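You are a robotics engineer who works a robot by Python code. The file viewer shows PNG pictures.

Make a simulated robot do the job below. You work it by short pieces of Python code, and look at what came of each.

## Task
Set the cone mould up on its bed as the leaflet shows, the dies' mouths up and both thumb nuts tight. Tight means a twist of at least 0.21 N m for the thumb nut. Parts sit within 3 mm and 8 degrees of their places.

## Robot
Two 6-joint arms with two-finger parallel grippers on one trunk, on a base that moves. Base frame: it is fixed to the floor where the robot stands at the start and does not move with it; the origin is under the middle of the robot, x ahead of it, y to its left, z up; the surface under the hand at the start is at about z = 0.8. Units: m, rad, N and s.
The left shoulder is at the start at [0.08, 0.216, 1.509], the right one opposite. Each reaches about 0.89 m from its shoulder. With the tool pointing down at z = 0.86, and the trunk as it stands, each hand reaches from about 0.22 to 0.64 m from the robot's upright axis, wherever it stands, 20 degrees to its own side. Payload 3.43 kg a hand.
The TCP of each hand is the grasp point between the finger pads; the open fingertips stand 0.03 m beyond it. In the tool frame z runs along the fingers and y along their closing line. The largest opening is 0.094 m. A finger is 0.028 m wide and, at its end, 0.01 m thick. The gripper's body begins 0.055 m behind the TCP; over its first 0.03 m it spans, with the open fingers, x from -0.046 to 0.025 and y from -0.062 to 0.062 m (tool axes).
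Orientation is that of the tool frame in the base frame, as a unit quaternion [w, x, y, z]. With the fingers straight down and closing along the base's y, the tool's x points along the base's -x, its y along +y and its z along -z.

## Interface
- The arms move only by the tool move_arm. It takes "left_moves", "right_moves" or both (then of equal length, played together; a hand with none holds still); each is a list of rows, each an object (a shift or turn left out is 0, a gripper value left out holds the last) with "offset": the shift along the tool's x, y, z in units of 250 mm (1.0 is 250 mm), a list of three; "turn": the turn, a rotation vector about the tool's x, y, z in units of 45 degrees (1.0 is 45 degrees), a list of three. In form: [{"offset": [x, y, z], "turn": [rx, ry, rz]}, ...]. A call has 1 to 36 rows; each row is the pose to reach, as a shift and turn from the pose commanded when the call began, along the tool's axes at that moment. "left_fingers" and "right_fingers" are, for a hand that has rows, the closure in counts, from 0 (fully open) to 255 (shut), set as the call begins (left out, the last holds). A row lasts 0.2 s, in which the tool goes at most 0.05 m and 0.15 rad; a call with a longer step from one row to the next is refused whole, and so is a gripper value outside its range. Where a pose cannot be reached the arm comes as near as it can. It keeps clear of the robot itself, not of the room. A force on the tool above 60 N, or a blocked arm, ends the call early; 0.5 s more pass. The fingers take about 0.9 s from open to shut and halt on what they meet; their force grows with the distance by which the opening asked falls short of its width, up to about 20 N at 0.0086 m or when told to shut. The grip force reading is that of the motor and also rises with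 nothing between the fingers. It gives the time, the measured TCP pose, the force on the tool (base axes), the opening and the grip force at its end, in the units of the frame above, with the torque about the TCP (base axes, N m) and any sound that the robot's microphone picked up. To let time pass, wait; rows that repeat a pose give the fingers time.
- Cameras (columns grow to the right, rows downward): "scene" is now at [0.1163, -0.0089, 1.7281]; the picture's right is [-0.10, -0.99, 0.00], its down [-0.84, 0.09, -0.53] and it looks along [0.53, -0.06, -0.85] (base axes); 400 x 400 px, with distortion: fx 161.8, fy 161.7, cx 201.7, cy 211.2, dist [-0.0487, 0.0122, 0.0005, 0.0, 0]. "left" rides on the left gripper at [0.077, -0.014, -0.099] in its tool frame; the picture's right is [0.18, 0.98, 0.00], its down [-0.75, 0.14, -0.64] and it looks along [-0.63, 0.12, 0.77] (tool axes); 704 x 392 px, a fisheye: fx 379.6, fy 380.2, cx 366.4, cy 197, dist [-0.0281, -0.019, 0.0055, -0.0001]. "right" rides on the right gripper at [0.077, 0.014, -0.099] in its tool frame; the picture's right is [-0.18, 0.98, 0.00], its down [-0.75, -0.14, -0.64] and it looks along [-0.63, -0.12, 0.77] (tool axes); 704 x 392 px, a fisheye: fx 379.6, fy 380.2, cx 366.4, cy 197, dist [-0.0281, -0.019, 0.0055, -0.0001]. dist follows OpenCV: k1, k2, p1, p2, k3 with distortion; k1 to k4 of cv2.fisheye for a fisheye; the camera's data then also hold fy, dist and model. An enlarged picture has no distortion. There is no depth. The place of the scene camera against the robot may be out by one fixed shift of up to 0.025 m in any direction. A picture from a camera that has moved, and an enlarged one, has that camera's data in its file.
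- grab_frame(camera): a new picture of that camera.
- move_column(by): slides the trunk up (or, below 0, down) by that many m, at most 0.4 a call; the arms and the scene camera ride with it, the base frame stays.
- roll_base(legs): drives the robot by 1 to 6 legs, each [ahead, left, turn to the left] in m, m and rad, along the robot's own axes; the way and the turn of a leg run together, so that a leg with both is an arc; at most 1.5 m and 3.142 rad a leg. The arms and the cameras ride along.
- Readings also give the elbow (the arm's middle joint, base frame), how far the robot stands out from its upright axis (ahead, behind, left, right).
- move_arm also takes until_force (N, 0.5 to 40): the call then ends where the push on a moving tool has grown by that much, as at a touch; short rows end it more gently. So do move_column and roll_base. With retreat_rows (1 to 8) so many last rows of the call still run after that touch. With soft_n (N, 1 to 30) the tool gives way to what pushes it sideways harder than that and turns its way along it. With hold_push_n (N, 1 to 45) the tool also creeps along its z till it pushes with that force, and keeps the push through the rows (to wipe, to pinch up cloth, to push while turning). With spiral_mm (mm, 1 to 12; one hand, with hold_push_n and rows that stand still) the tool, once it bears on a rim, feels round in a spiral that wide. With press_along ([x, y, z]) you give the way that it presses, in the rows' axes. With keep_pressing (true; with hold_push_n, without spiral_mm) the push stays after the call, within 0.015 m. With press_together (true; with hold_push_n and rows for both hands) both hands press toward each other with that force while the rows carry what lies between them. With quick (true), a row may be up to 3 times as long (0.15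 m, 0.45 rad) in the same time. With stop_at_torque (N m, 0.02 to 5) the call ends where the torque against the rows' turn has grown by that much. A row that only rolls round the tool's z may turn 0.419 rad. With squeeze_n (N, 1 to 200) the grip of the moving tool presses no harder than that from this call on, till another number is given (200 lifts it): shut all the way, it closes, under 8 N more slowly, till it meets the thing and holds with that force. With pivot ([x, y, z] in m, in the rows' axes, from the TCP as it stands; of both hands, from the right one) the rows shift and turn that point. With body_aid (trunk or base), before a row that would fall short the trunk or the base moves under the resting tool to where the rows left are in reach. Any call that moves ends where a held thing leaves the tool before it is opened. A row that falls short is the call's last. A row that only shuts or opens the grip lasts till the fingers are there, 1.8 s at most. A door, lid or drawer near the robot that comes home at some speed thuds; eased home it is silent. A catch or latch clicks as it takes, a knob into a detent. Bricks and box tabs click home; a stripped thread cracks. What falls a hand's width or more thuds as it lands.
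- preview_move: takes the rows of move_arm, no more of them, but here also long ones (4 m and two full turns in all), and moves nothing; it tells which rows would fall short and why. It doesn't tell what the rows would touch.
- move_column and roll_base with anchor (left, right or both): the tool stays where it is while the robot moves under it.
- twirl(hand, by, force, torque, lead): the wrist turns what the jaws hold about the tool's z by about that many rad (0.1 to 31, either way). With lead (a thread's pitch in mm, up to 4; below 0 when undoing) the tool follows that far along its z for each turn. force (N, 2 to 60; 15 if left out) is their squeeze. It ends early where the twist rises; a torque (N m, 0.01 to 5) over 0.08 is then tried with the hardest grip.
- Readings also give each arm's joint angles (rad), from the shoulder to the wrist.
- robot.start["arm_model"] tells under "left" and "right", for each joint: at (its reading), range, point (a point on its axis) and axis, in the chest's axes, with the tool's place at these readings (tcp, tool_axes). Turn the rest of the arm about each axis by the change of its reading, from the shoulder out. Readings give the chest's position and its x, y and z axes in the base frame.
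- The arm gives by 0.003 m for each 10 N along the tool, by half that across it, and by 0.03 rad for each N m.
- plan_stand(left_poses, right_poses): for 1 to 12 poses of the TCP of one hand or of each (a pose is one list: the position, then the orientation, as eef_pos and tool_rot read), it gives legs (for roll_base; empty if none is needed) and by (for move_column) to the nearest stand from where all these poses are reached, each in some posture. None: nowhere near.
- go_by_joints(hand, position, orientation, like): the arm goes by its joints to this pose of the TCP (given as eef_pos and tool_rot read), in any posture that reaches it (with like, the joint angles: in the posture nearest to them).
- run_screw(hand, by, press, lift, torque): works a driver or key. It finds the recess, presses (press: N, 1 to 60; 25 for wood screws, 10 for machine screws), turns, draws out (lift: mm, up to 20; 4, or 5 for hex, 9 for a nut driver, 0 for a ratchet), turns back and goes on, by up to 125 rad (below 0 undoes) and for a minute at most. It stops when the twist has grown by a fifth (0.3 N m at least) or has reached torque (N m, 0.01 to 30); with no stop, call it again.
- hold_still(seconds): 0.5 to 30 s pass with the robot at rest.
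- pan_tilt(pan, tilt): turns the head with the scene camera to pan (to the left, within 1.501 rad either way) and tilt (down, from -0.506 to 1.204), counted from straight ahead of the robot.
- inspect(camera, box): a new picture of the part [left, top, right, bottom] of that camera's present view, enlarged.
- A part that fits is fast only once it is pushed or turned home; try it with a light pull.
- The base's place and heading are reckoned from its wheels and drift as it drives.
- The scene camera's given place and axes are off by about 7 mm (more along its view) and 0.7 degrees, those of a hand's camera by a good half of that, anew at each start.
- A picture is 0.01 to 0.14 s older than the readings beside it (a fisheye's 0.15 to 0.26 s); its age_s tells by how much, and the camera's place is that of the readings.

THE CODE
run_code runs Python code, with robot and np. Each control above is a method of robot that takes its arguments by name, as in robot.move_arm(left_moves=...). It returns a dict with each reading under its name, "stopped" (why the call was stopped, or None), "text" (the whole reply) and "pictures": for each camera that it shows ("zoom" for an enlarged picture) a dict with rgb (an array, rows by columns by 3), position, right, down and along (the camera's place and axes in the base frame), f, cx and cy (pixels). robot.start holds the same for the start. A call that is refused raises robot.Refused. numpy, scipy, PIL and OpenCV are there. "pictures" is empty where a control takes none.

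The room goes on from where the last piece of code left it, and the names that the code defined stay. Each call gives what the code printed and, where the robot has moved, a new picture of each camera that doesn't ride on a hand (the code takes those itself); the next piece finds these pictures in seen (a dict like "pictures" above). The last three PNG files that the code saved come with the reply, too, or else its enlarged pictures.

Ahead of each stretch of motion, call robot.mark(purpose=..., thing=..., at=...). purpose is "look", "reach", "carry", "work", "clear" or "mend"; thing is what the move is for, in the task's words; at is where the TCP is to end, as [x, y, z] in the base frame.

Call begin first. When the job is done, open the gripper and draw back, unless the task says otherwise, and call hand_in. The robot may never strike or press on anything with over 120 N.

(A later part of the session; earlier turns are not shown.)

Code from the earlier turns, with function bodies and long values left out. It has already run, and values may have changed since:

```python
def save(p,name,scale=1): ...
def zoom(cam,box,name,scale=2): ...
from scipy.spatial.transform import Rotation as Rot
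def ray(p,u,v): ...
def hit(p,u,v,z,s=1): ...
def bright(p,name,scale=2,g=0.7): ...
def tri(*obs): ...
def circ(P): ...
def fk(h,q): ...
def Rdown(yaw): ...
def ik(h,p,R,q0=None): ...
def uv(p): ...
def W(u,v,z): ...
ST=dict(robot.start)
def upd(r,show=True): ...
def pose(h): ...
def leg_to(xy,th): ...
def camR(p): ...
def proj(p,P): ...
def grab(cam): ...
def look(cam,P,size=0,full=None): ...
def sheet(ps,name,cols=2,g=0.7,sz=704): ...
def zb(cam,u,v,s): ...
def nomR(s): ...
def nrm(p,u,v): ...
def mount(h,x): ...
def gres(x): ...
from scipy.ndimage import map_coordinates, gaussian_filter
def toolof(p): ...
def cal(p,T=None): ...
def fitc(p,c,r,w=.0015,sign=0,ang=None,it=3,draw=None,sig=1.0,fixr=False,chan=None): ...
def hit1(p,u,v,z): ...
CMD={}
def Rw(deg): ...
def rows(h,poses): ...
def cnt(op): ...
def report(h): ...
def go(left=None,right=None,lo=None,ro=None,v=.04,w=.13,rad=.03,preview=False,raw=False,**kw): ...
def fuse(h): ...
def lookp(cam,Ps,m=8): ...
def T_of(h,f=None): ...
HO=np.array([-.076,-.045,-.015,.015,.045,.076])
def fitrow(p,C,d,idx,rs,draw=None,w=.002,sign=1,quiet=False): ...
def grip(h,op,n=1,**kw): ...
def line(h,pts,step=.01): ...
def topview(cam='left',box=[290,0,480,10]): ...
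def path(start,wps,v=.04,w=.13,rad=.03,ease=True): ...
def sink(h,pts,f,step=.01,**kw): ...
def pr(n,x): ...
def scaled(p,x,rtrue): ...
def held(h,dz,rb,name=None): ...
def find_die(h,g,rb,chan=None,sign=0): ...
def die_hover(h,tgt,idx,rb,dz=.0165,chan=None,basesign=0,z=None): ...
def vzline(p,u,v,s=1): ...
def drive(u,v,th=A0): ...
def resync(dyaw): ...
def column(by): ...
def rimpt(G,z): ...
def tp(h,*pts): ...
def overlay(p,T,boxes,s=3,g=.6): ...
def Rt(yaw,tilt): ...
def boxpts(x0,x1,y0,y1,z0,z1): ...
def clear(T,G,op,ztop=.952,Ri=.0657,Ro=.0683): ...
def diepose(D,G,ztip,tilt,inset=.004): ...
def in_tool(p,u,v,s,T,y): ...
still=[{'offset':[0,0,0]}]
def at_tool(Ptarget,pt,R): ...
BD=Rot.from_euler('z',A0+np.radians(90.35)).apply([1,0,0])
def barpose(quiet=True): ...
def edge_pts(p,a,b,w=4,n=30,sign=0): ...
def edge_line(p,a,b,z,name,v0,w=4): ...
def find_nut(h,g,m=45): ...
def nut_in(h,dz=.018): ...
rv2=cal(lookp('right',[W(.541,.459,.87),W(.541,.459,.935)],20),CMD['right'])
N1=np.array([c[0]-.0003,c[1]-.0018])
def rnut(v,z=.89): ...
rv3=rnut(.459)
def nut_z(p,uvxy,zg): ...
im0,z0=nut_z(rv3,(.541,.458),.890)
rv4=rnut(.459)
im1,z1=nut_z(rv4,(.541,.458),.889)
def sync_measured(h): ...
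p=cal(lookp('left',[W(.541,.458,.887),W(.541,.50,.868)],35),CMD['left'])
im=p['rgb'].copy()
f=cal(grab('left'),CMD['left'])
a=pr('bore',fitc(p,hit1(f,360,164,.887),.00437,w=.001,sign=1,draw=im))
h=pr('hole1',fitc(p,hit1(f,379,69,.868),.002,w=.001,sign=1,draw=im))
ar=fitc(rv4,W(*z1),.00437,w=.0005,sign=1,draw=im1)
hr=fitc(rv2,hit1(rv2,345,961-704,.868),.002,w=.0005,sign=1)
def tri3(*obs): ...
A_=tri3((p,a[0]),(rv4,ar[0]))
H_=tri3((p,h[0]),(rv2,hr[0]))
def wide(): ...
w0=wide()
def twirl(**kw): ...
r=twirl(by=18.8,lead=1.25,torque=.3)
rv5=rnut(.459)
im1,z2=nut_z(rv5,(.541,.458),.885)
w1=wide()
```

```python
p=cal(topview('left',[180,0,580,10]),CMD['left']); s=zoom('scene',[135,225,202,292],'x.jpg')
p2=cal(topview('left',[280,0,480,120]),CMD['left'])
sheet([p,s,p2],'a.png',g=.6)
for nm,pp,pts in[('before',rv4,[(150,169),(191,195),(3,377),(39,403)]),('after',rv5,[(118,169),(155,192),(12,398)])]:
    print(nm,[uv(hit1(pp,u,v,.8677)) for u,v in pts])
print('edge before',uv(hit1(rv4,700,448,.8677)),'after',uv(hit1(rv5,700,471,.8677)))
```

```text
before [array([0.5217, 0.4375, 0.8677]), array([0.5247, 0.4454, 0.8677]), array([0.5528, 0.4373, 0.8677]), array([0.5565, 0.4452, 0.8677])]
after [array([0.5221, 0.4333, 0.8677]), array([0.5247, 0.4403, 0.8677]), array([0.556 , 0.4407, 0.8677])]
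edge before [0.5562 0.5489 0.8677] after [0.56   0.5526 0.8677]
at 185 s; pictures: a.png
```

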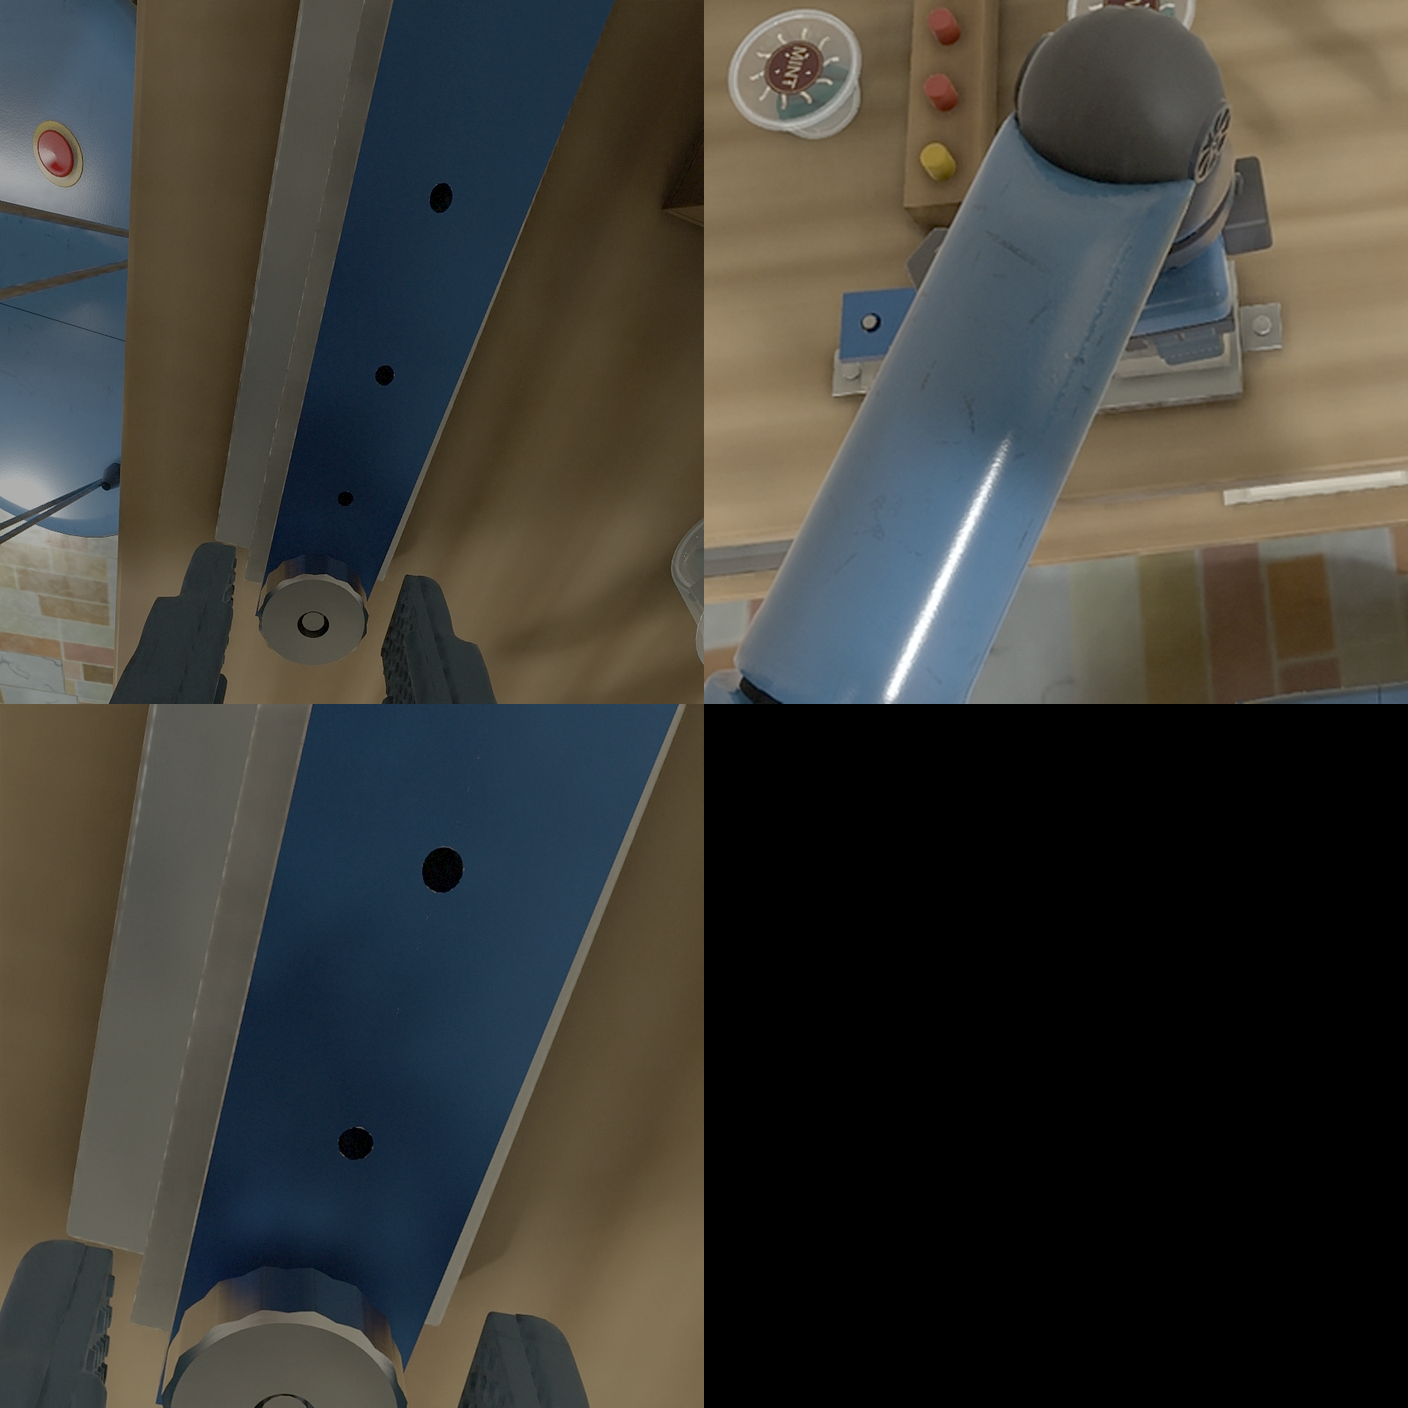

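```python
ds=[]
for (u,v) in[(345,498),(385,375),(441,198)]:
    x=fitc(p,hit1(p,u,v,.87),.002,w=.0006,sign=1)[0]; ds.append(x-p['position'])
k=np.linalg.svd(np.c_[ds[0],-2*ds[1],ds[2]])[2][-1]; k=k/k[0]; dd=k[2]*ds[2]-k[0]*ds[0]; print('bar direction',uv(dd/np.linalg.norm(dd)))
robot.mark(purpose='mend',thing='thumb nut',at=CMD['left'][0].tolist())
def roll(h,ang,lead=1.25,step=.35,**kw):
    n=int(np.ceil(abs(ang)/step)); rr=[{'offset':[0,0,lead*1e-3*ang*t/(2*np.pi)/.25],'turn':[0,0,ang*t/(np.pi/4)]} for t in np.arange(1,n+1)/n]
    r=upd(robot.move_arm(**{h+'_moves':rr},**kw)); print('roll t',r['t'],r['stopped'],{k:v for k,v in r.items() if k not in robot.start and 'stop' not in k}); y=sync_measured(h); report(h); return r
c=uv(CMD['left'][0]); pn,im,a=nut_in('left',.018)
r=go(left=[(W(*uv(a[0])[:2],c[2]),Rw(-84.5))],raw=True)
r=grip('left',0)
try: r=roll('left',-3.2)
except robot.Refused as e:
    print(e); r=roll('left',-3.2,lead=0)
rv6=rnut(.459); im1,z3=nut_z(rv6,(.541,.458),.886); sheet([im1,zoom('scene',[135,225,202,292],'x.jpg')],'a.png')
```

```text
bar direction [-0.0143  0.9937  0.1111]
nut bore mm [  0.0744   0.2263 -18.    ] (0.00437, 1e-05) flat [  0.0712   0.2265 -18.    ] (0.01404, 1e-05) scaled [  0.0744   0.2263 -18.    ]
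rows 1 t 185.8 stopped None chest z 1.4629 {"left joints allow a turn about the tool's z of": [1.92, -4.014], 'stops so far': '1, the hardest at 73 N'}
left at [0.5411 0.4591 0.9013] err mm [ 0.2  0.5 -0.4] rot [-0.0011 -0.0017 -0.0014] F [-0.7  0.4 -0.5] T [ 0.01 -0.05  0.03] open 0.0456 grip 0.0 q [-0.473, -0.091, 0.0, 1.803, 0.0, -1.71, -1.005]
grip t 187.1 None {'left_mean force': [-0.13, -0.14, 0.25], 'right_mean force': [0.1, 0.17, -0.14], 'stops so far': '1, the hardest at 73 N'}
left at [0.5417 0.4597 0.9019] err mm [0.8 1.1 0.2] rot [-0.0011 -0.0017  0.0014] F [ 0.9 -0.2  0.1] T [0.02 0.02 0.02] open 0.0294 grip 19.7 q [-0.473, -0.091, 0.0, 1.803, 0.0, -1.709, -1.004]
roll t 189.5 None {"left joints allow a turn about the tool's z of": [5.061, -0.698]}
sync [0.5416 0.4595 0.9026] yaw 99.11 tilt [-0.0021 -0.0008  0.    ]
left at [0.5412 0.4589 0.9019] err mm [-0.4 -0.6 -0.7] rot [-0.0006  0.0001  0.0009] F [-1.4  0.3 -2.1] T [ 0.   -0.01 -0.05] open 0.0294 grip 20.2 q [-0.473, -0.089, 0.0, 1.805, 0.0, -1.714, 2.201]
nut top [0.5408 0.458  0.8843] (0.00434, 3e-05)
at 190 s; pictures: scene, a.png
```

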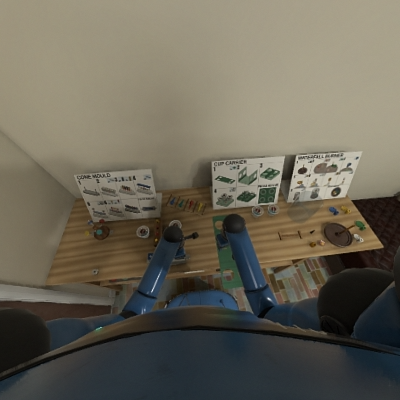

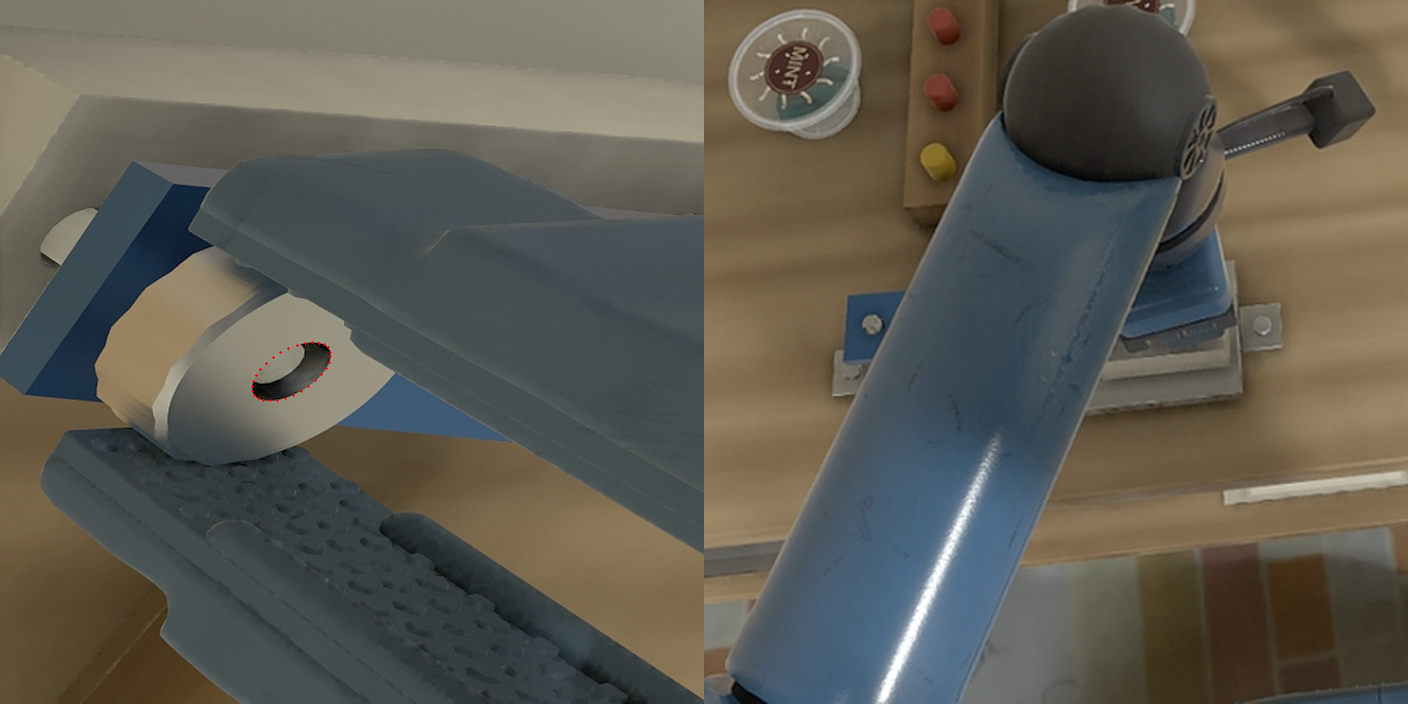

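```python
print([uv(hit1(rv6,u,v,.8677)) for u,v in[(134,161),(171,184),(24,394),(500,440),(700,214)]])
p=cal(lookp('left',[W(.52,.44,.845),W(.562,.44,.845),W(.541,.459,.885)],25),CMD['left']); w2=wide()
sheet([p,w2],'a.png',g=.6)
```

```text
[array([0.5208, 0.4346, 0.8677]), array([0.5234, 0.4416, 0.8677]), array([0.5551, 0.442 , 0.8677]), array([0.5571, 0.5177, 0.8677]), array([0.5218, 0.5156, 0.8677])]
at 190 s; pictures: a.png
```

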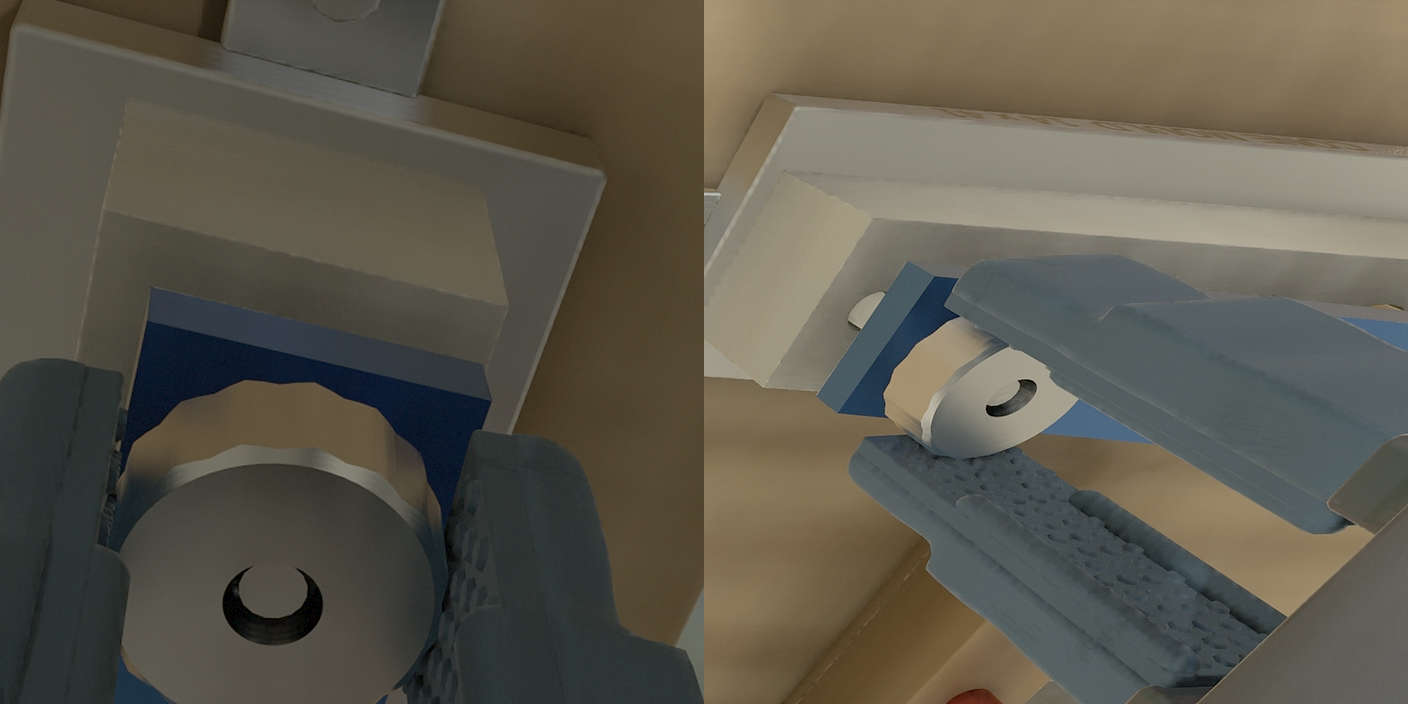

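```python
r=grip('left',.042)
r=roll('left',3.1,lead=0,step=.4)
p=cal(topview('left',[180,0,580,10]),CMD['left'])
r=grip('left',0)
p=cal(topview('left',[180,0,580,10]),CMD['left'])
r=roll('left',-3.1)
r=grip('left',.046)
rv7=rnut(.459); im1,z3=nut_z(rv7,(.541,.458),.887); sheet([im1,zoom('scene',[135,225,202,292],'x.jpg'),p,wide()],'a.png')
```

```text
grip t 190.7 None {'left_mean force': [-0.31, 0.17, -1.77], 'right_mean force': [0.22, 0.03, -0.12], 'stops so far': '1, the hardest at 73 N'}
left at [0.5411 0.4587 0.9051] err mm [-0.5 -0.8  2.5] rot [-0.0006  0.0001 -0.0019] F [-0.7 -0.1  0.9] T [0.01 0.01 0.01] open 0.0422 grip 0.0 q [-0.475, -0.089, 0.0, 1.808, 0.0, -1.717, 2.201]
roll t 192.7 None {"left joints allow a turn about the tool's z of": [2.094, -3.84]}
sync [0.5409 0.4586 0.905 ] yaw -78.83 tilt [-0.0021  0.0039 -0.    ]
left at [0.541  0.4588 0.9053] err mm [0.1 0.1 0.3] rot [-0.0003 -0.0001  0.0003] F [-0.6  0.6 -0.8] T [ 0.01  0.03 -0.01] open 0.0422 grip 0.0 q [-0.471, -0.087, 0.0, 1.808, 0.005, -1.723, -0.906]
grip t 194.1 None {'left_mean force': [0.45, 0.18, 0.38], 'right_mean force': [-0.04, -0.46, 0.21], 'stops so far': '1, the hardest at 73 N'}
left at [0.5415 0.4589 0.9048] err mm [ 0.6  0.3 -0.2] rot [-0.0013 -0.0018  0.0003] F [ 0.6 -0.   0.3] T [ 0.03 -0.01  0.01] open 0.0289 grip 19.9 q [-0.471, -0.087, 0.0, 1.805, 0.003, -1.721, -0.906]
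roll t 196.3 None {"left joints allow a turn about the tool's z of": [5.061, -0.698]}
sync [0.5409 0.4588 0.905 ] yaw 98.93 tilt [-0.0015 -0.0012  0.    ]
left at [0.5413 0.4588 0.9054] err mm [ 0.4 -0.1  0.4] rot [ 0.0005 -0.0005 -0.0004] F [3.4 0.9 5.1] T [ 0.04  0.04 -0.03] open 0.0289 grip 19.4 q [-0.475, -0.091, 0.0, 1.81, 0.0, -1.717, 2.197]
grip t 197.5 None {'left_mean force': [0.33, -0.18, 0.48], 'right_mean force': [-0.04, 0.22, -0.16], 'stops so far': '1, the hardest at 73 N'}
left at [0.5413 0.4589 0.905 ] err mm [ 0.4  0.  -0. ] rot [-0.0012  0.0006  0.0011] F [ 1.1  0.  -1. ] T [-0.01 -0.01 -0.01] open 0.046 grip 0.1 q [-0.473, -0.089, 0.0, 1.808, 0.0, -1.717, 2.199]
nut top [0.5409 0.458  0.8849] (0.00433, 3e-05)
at 198 s; pictures: scene, a.png
```

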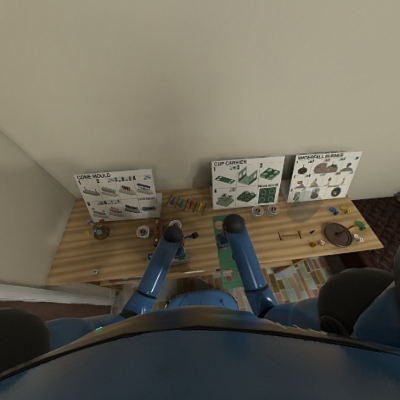

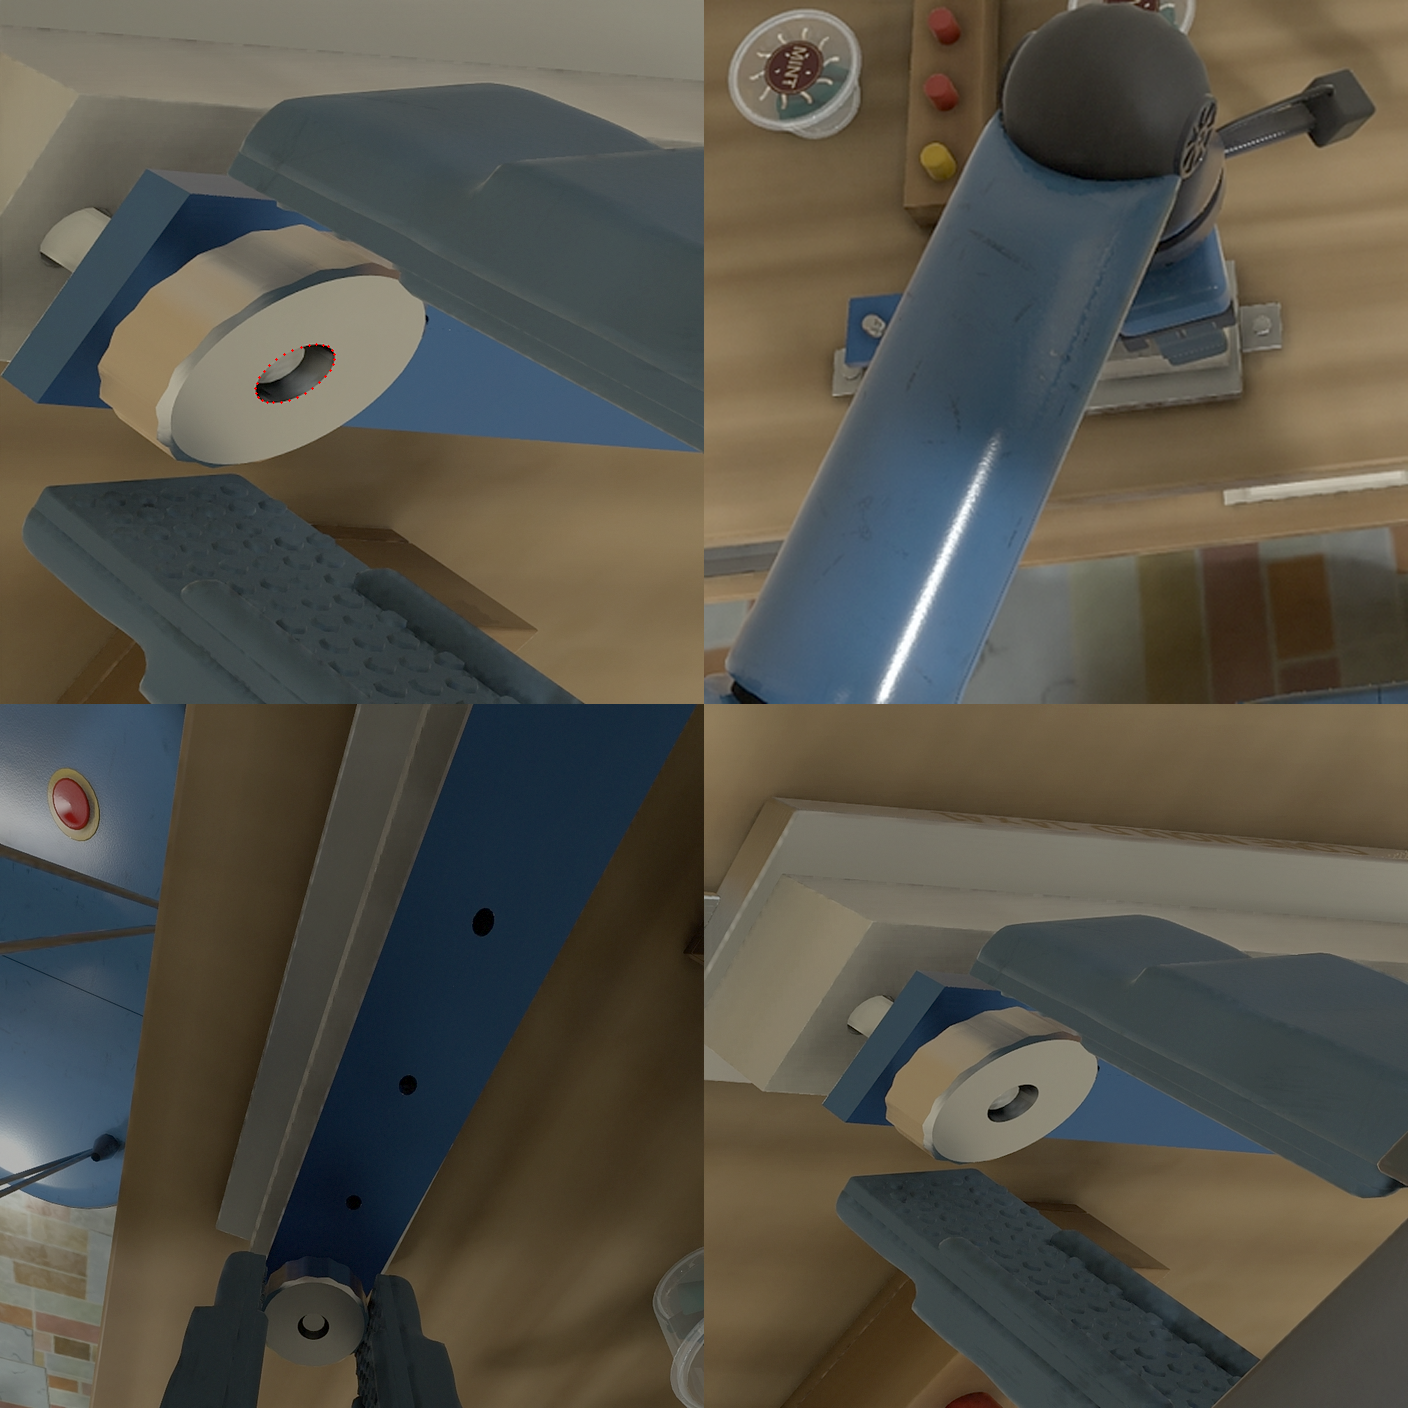

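```python
c=uv(CMD['left'][0]); N1=c[:2].copy()
robot.mark(purpose='reach',thing='second thumb nut',at=W(.5055,.9188,.836).tolist())
r=go(left=[(W(c[0],c[1],.945),Rw(98)),(W(.53,.68,.94),Rw(93)),(W(.5055,.9188,.87),Rw(90))],rad=.02)
p=cal(lookp('left',[W(.5055,.9188,.812)],50),CMD['left']); im=p['rgb'].copy(); f=grab('left'); bright(f,'b.png',1)
a=pr('bore',fitc(p,W(.5055,.9188,.818),.00437,w=.003,sign=1,draw=im,chan=[0,0,1],it=6)); print(uv(scaled(p,a,.00437)))
fl=pr('flat',fitc(p,a[0],.01406,w=.0005,sign=0,draw=im)); print(uv(scaled(p,fl,.01406)))
w3=wide(); sheet([im,w3],'a.png')
```

```text
rows 17 t 201.0 stopped None chest z 1.4612 {'left_mean force': [0.29, -0.05, 0.14], 'right_mean force': [0.31, -0.04, -0.17], "left joints allow a turn about the tool's z of": [3.665, -2.269], 'stops so far': '1, the hardest at 73 N'}
left at [0.5037 0.9182 0.8676] err mm [-1.8 -0.6 -2.4] rot [0.002  0.006  0.0034] F [-0.7 -0.1 -0.5] T [ 0.05 -0.02 -0.01] open 0.046 grip 0.0 q [0.887, 0.129, 0.0, 1.449, -0.005, -1.58, 0.684]
bore [0.5065 0.9201 0.818 ] (0.00439, 1e-05)
[0.5066 0.9197 0.8187]
flat [0.5065 0.9201 0.818 ] (0.01407, 1e-05)
[0.5066 0.92   0.8181]
at 201 s; pictures: scene, b.png, a.png
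```

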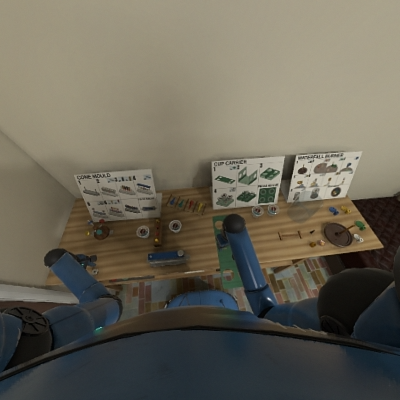

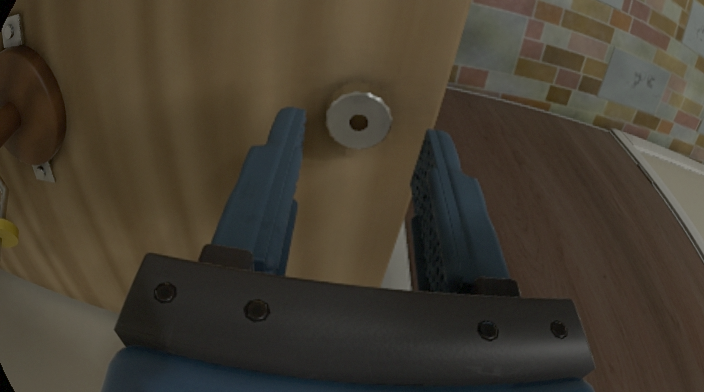

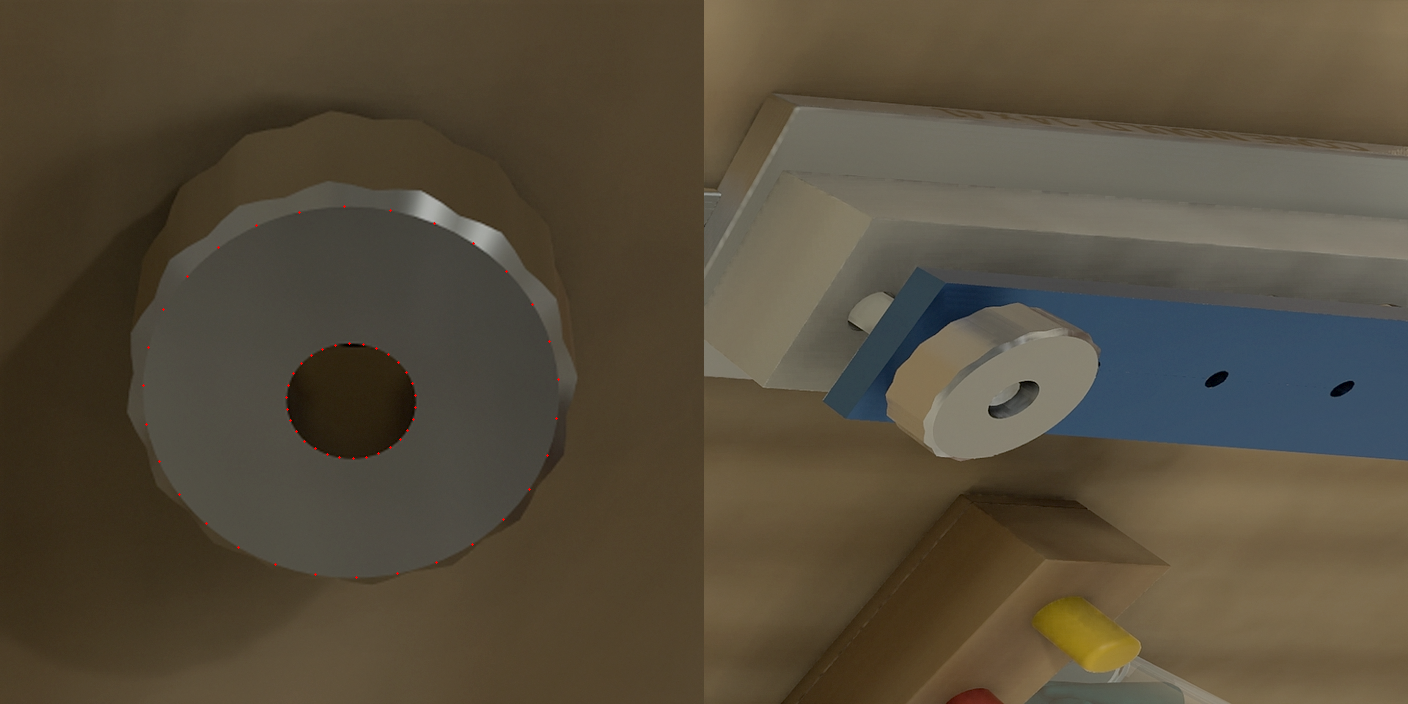

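```python
SETTLE=0
r=go(left=[(W(.5066,.9200,.8362),Rw(90))],v=.03)
r=grip('left',0); p,im,a=nut_in('left',.0182); assert .027<ST['left_opening']<.032
SETTLE=2
robot.mark(purpose='carry',thing='second thumb nut',at=W(.54,.61,.909).tolist())
r=go(left=[(W(.5066,.92,.875),Rw(90)),(W(.52,.80,.95),Rw(90)),(W(.5401,.6100,.953),Rw(90))],rad=.02)
p,im,a=nut_in('left',.0182)
p2=cal(topview('left',[270,0,480,100]),CMD['left']); im2=p2['rgb'].copy()
BARC=W(.5405,.5355,.868)
C,d,y=fitrow(p2,BARC,BD,[3,4],[.002]*2,w=.002,draw=im2)
sheet([im,im2],'a.png')
```

```text
rows 3 t 201.9 stopped None chest z 1.4612 {"left joints allow a turn about the tool's z of": [3.665, -2.269], 'stops so far': '1, the hardest at 73 N'}
left at [0.5064 0.9196 0.8338] err mm [-0.2 -0.4 -2.4] rot [0.002  0.006  0.0034] F [-0.5 -0.1  0.4] T [0.   0.   0.03] open 0.046 grip 0.1 q [0.885, 0.154, 0.0, 1.311, -0.005, -1.466, 0.688]
grip t 203.0 None {'left_mean force': [-0.13, 0.16, 0.53], 'right_mean force': [0.11, 0.16, 0.01], 'stops so far': '1, the hardest at 73 N'}
left at [0.5066 0.9197 0.8346] err mm [ 0.  -0.3 -1.6] rot [0.002  0.006  0.0034] F [-0.5 -0.5  2.2] T [-0.01  0.03 -0.01] open 0.029 grip 19.8 q [0.885, 0.154, 0.0, 1.311, -0.005, -1.466, 0.686]
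nut bore mm [ -0.052    0.2439 -18.2   ] (0.0044, 1e-05) flat [ -0.0547   0.2526 -18.2   ] (0.01411, 2e-05) scaled [  0.0352  -0.3148 -17.3969]
rows 14 t 205.9 stopped None chest z 1.4612 {'left_mean force': [0.24, 0.11, -0.33], 'right_mean force': [0.34, -0.12, 0.35], "left joints allow a turn about the tool's z of": [4.538, -1.396], 'stops so far': '1, the hardest at 73 N'}
left at [0.5415 0.6101 0.9518] err mm [ 1.4  0.1 -1.2] rot [0.002  0.006  0.0034] F [-0.4 -0.5 -0.8] T [-0.03 -0.01  0.03] open 0.029 grip 19.5 q [0.009, -0.171, 0.0, 2.039, -0.002, -1.873, 1.564]
nut bore mm [ -0.0971   0.3334 -18.2   ] (0.00441, 1e-05) flat [ -0.0344   0.3648 -18.2   ] (0.01417, 2e-05) scaled [  0.0193  -0.4107 -17.1317]
   3 [0.5408 0.5507 0.868 ] 0.00203 2e-05
   4 [0.541  0.5811 0.868 ] 0.00202 4e-05
row centre [0.5409 0.5354 0.8704] yaw 89.63 resid mm [0. 0.]
at 206 s; pictures: scene, a.png
```

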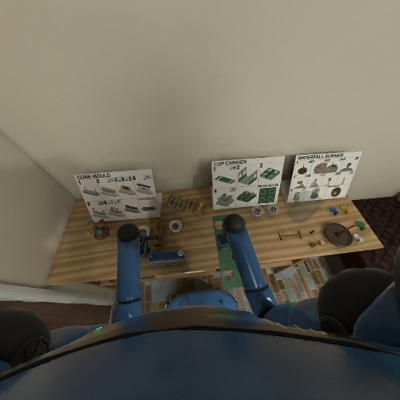

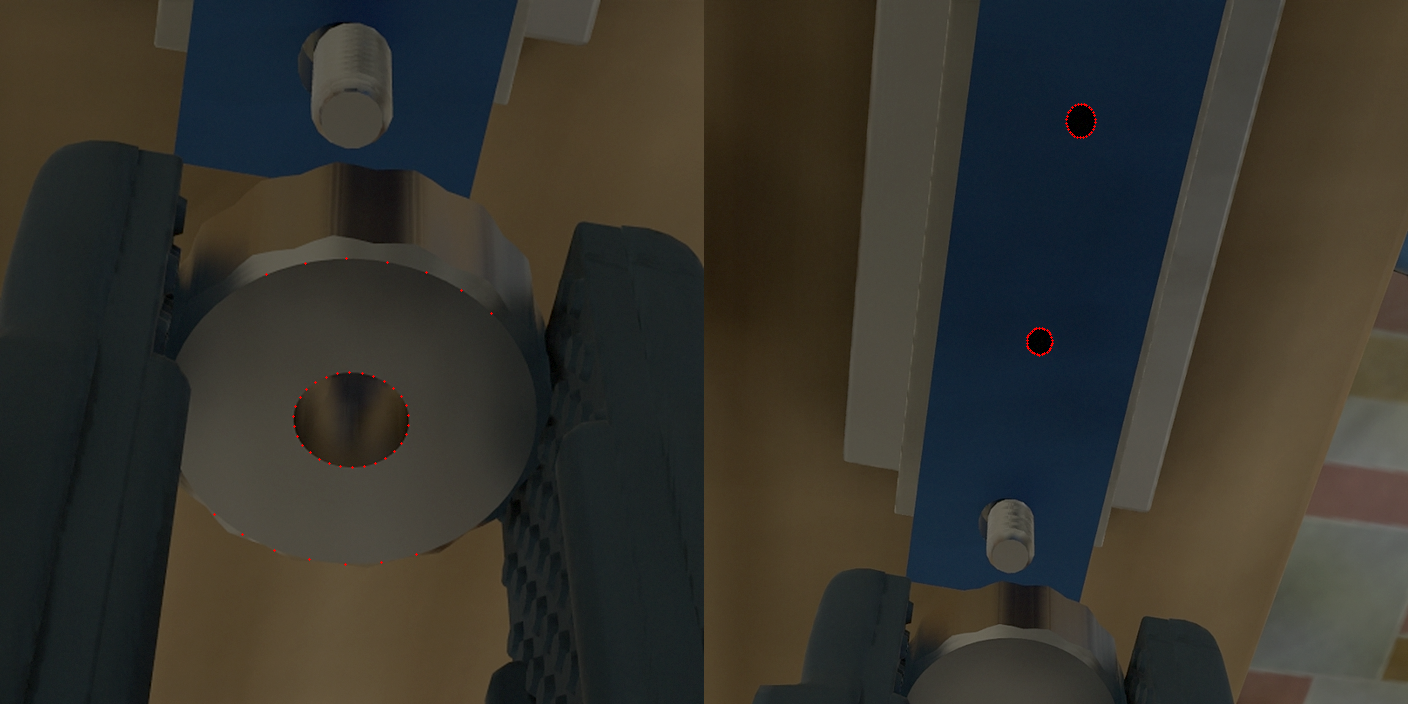

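```python
s0=pr('stud',fitc(p,hit1(p,351,120,.8845),.003,w=.0004)); print(uv(scaled(p,s0,.003)))
N2=uv(s0[0])[:2]-[0,-.0003]; print(N2,uv(CMD['left'][0])); assert np.linalg.norm(N2-uv(CMD['left'][0])[:2])<.003
r=sink('left',[(W(*N2,.94),Rw(90)),(W(*N2,.903),Rw(90))],3)
p,im,a=nut_in('left',.0172)
def rfar(): 
    p=robot.inspect(camera='right',box=[694,120,704,330])['pictures']['zoom']; p['cam']='right'; return cal(p,CMD['right'])
rf0=rfar(); sheet([im,rf0],'a.png')
```

```text
stud [0.5406 0.6102 0.8845] (0.00317, 6e-05)
[0.5413 0.6058 0.8935]
[0.5406 0.6105] [0.5401 0.61   0.953 ]
rows 6 t 208.2 stopped stopped in row 6 (left hand): the force on the tool changed by as much as was asked; the commanded pose now lies on the row's line, as far along as the tool got chest z 1.4612 {"left joints allow a turn about the tool's z of": [4.538, -1.396], 'stops so far': '1, the hardest at 73 N', 'stopped in row 6 (left hand)': "the force on the tool changed by as much as was asked; the commanded pose now lies on the row's line, as far along as the tool got"}
left at [0.5428 0.6104 0.9155] err mm [ 2.1 -0.2 12.5] rot [0.002  0.006  0.0034] F [-0.4  0.5 -1. ] T [-0.01  0.02 -0.02] open 0.029 grip 19.5 q [0.01, -0.182, 0.0, 1.936, -0.002, -1.759, 1.56]
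cmd now [0.5406 0.6105 0.9167]
nut bore mm [  0.0174  -0.3761 -17.2   ] (0.00437, 1e-05) flat [  0.0822  -0.3425 -17.2   ] (0.01405, 2e-05) scaled [  0.0174  -0.3761 -17.2   ]
at 208 s; pictures: scene, a.png
```

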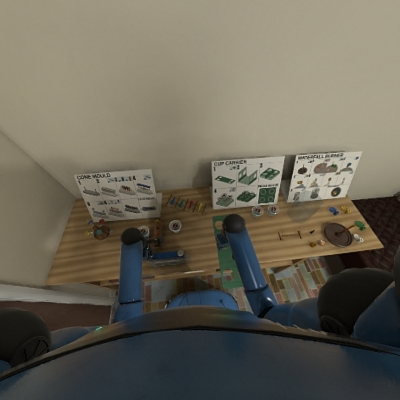

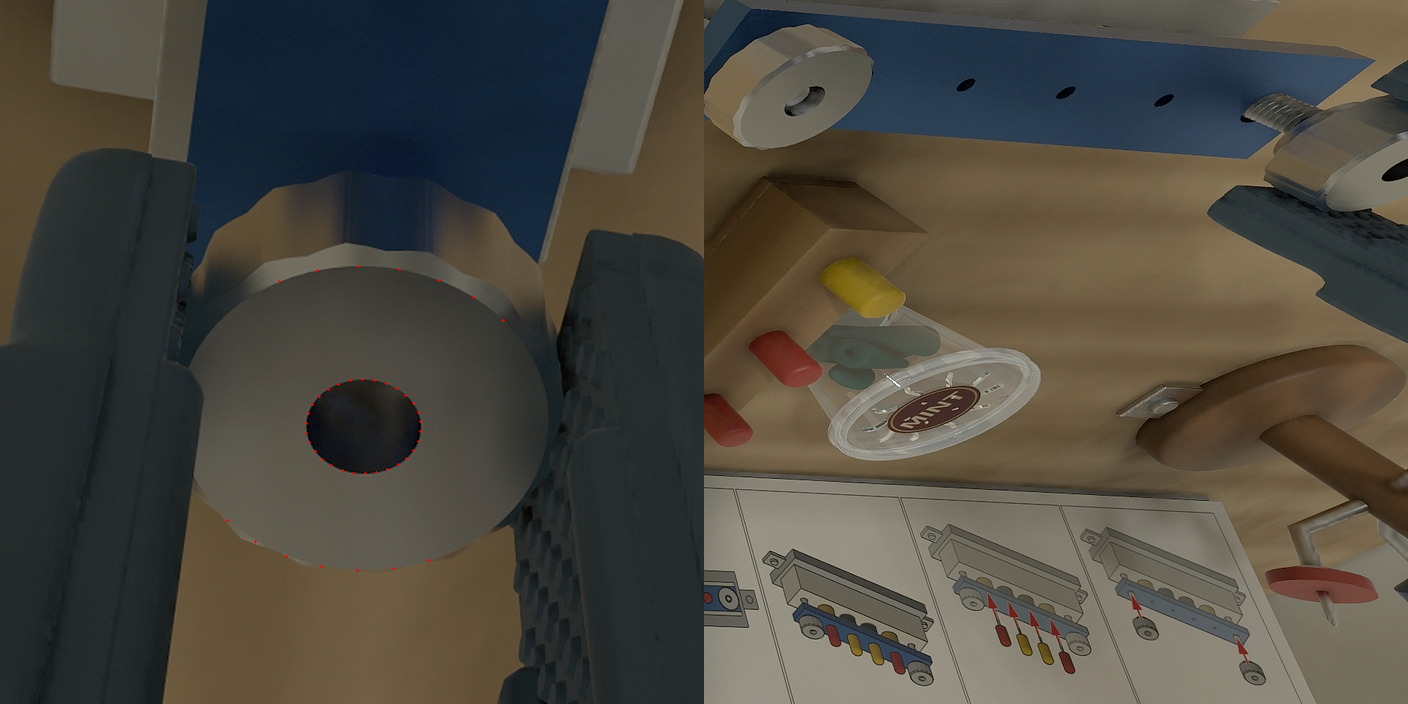

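```python
Cprev,dprev=C,d
p3=cal(topview('left',[270,0,480,100]),CMD['left']); im3=p3['rgb'].copy()
C,d,y=fitrow(p3,Cprev,dprev,[3,4],[.002]*2,w=.002,draw=im3)
sh=uv((C+HO[4]*d)-(Cprev+HO[4]*dprev)); print('scene shift mm',sh*1e3)
im2=p2['rgb'].copy()
for z in(.883,.8845,.886): s1=pr('stud',fitc(p2,hit1(p2,1010-704,556,z),.003,w=.0003,draw=im2,fixr=True,sign=-1,ang=np.arange(40,140,3)))
print('stud sides',uv(hit1(p2,986.5-704,545,.8825)),uv(hit1(p2,1034-704,548,.8825)))
print('bed corners prev',uv(hit1(p2,844-704,461,.8155)),uv(hit1(p2,1149-704,512,.8155)))
print('bed corners now',uv(hit1(p,50,83,.8155)),uv(hit1(p,634,174,.8155)))
print('nut',uv(a[0]))
sheet([im3,im2],'a.png')
```

```text
3 [0.5408 0.5502 0.8704] 0.00199 2e-05
   4 [0.541  0.58   0.8704] 0.00202 2e-05
row centre [0.5407 0.5353 0.8695] yaw 89.65 resid mm [0. 0.]
scene shift mm [-0.2182 -0.0344 -0.9184]
stud [0.5405 0.6112 0.883 ] (0.003, 6e-05)
stud [0.5406 0.6104 0.8845] (0.003, 5e-05)
stud [0.5408 0.6096 0.886 ] (0.003, 5e-05)
stud sides [0.5445 0.6101 0.8825] [0.5367 0.6092 0.8825]
bed corners prev [0.5751 0.6283 0.8155] [0.5063 0.6278 0.8155]
bed corners now [0.5748 0.6278 0.8155] [0.5062 0.627  0.8155]
nut [0.5406 0.6102 0.8995]
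at 208 s; pictures: a.png
```

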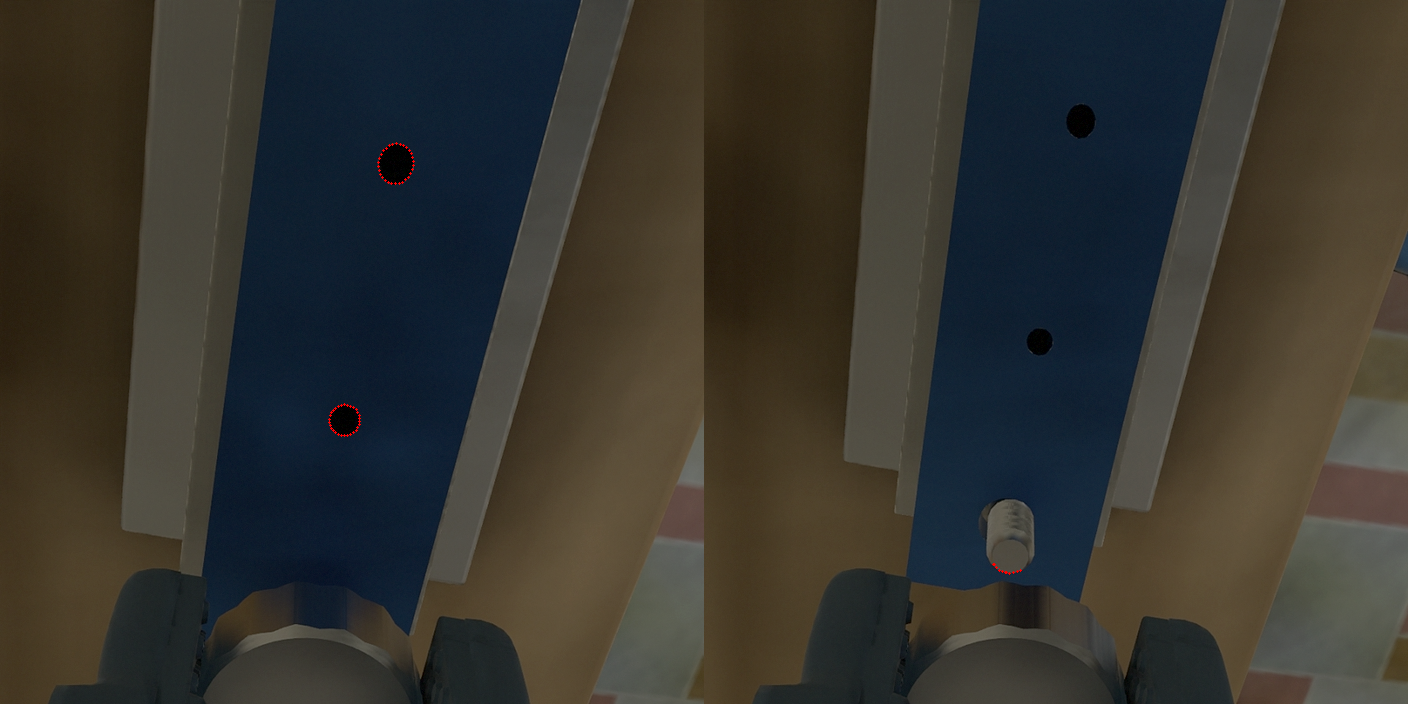

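```python
N2=N2+[-.0003,.0006]; c=uv(CMD['left'][0])
r=sink('left',[(W(*N2,c[2]+.001),Rw(90)),(W(*N2,.903),Rw(90))],3,step=.005)
p,im,a=nut_in('left',.0172); rf0=rfar(); sheet([im,rf0],'a.png')
```

```text
rows 4 t 209.3 stopped stopped in row 3 (left hand): the force on the tool changed by as much as was asked; the commanded pose now lies on the row's line, as far along as the tool got chest z 1.4612 {"left joints allow a turn about the tool's z of": [4.538, -1.396], 'stops so far': '1, the hardest at 73 N', 'stopped in row 3 (left hand)': "the force on the tool changed by as much as was asked; the commanded pose now lies on the row's line, as far along as the tool got"}
left at [0.5405 0.6114 0.9154] err mm [ 0.1  0.3 12.4] rot [0.002  0.006  0.0034] F [-0.3  0.  -1. ] T [-0.03 -0.01 -0.03] open 0.029 grip 19.8 q [0.012, -0.183, 0.0, 1.934, -0.002, -1.758, 1.559]
cmd now [0.5403 0.6111 0.9166]
nut bore mm [  0.0321  -0.3946 -17.2   ] (0.00437, 1e-05) flat [  0.0979  -0.3626 -17.2   ] (0.01404, 2e-05) scaled [  0.0321  -0.3946 -17.2   ]
at 209 s; pictures: scene, a.png
```

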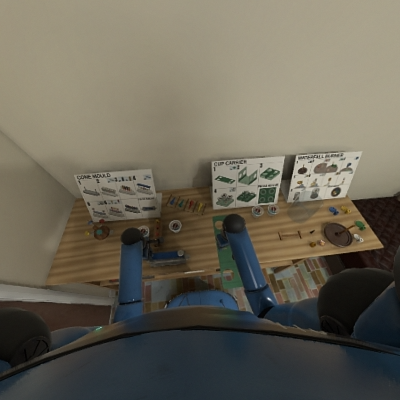

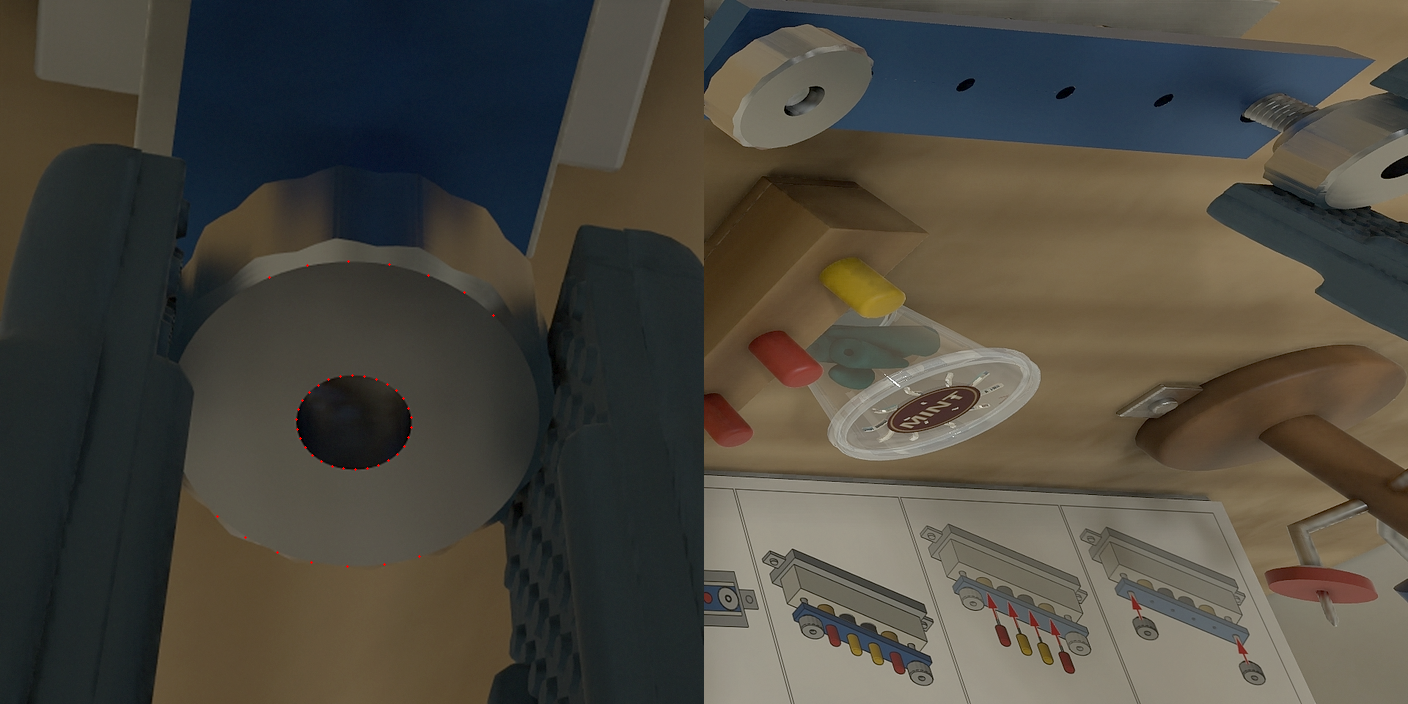

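```python
p3=cal(topview('left',[270,0,480,100]),CMD['left']); fitrow(p3,Cprev,dprev,[3,4],[.002]*2,w=.002)
r=upd(robot.move_arm(left_moves=still*2,hold_push_n=5,spiral_mm=2)); print(r['t'],r['stopped'],{k:v for k,v in r.items() if k not in robot.start}); sync_measured('left'); report('left')
p,im,a=nut_in('left',.0172); rf0=rfar(); sheet([im,rf0],'a.png')
```

```text
3 [0.5409 0.5507 0.8704] 0.002 4e-05
   4 [0.5411 0.5806 0.8704] 0.00201 2e-05
row centre [0.5408 0.5358 0.87  ] yaw 89.68 resid mm [0. 0.]
219.0 stopped in row 2 (left hand): it sank and bears again, or is held from two sides; the commanded pose is now the measured one {'left_mean force': [-0.29, 0.31, 3.22], 'right_mean force': [-0.01, 0.13, 0.05], "left joints allow a turn about the tool's z of": [4.538, -1.396], 'the left tool went since the first touch': [-0.0002, -0.0008, -0.0005], 'stops so far': '1, the hardest at 73 N', 'stopped in row 2 (left hand)': 'it sank and bears again, or is held from two sides; the commanded pose is now the measured one'}
sync [0.5407 0.61   0.9081] yaw 91.46 tilt [-0.0061  0.003  -0.    ]
left at [0.5404 0.6097 0.9081] err mm [-0.3 -0.3 -0. ] rot [0.0012 0.0005 0.0008] F [ 0.3 -0.3 -2.2] T [-0.01 -0.01  0.  ] open 0.0275 grip 20.3 q [0.019, -0.185, 0.0, 1.911, 0.005, -1.728, 1.576]
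nut bore mm [ -0.1842   0.8053 -17.2   ] (0.00438, 1e-05) flat [ -0.1217   0.8312 -17.2   ] (0.01406, 3e-05) scaled [ -0.1493   0.6191 -16.9324]
at 219 s; pictures: scene, a.png
```

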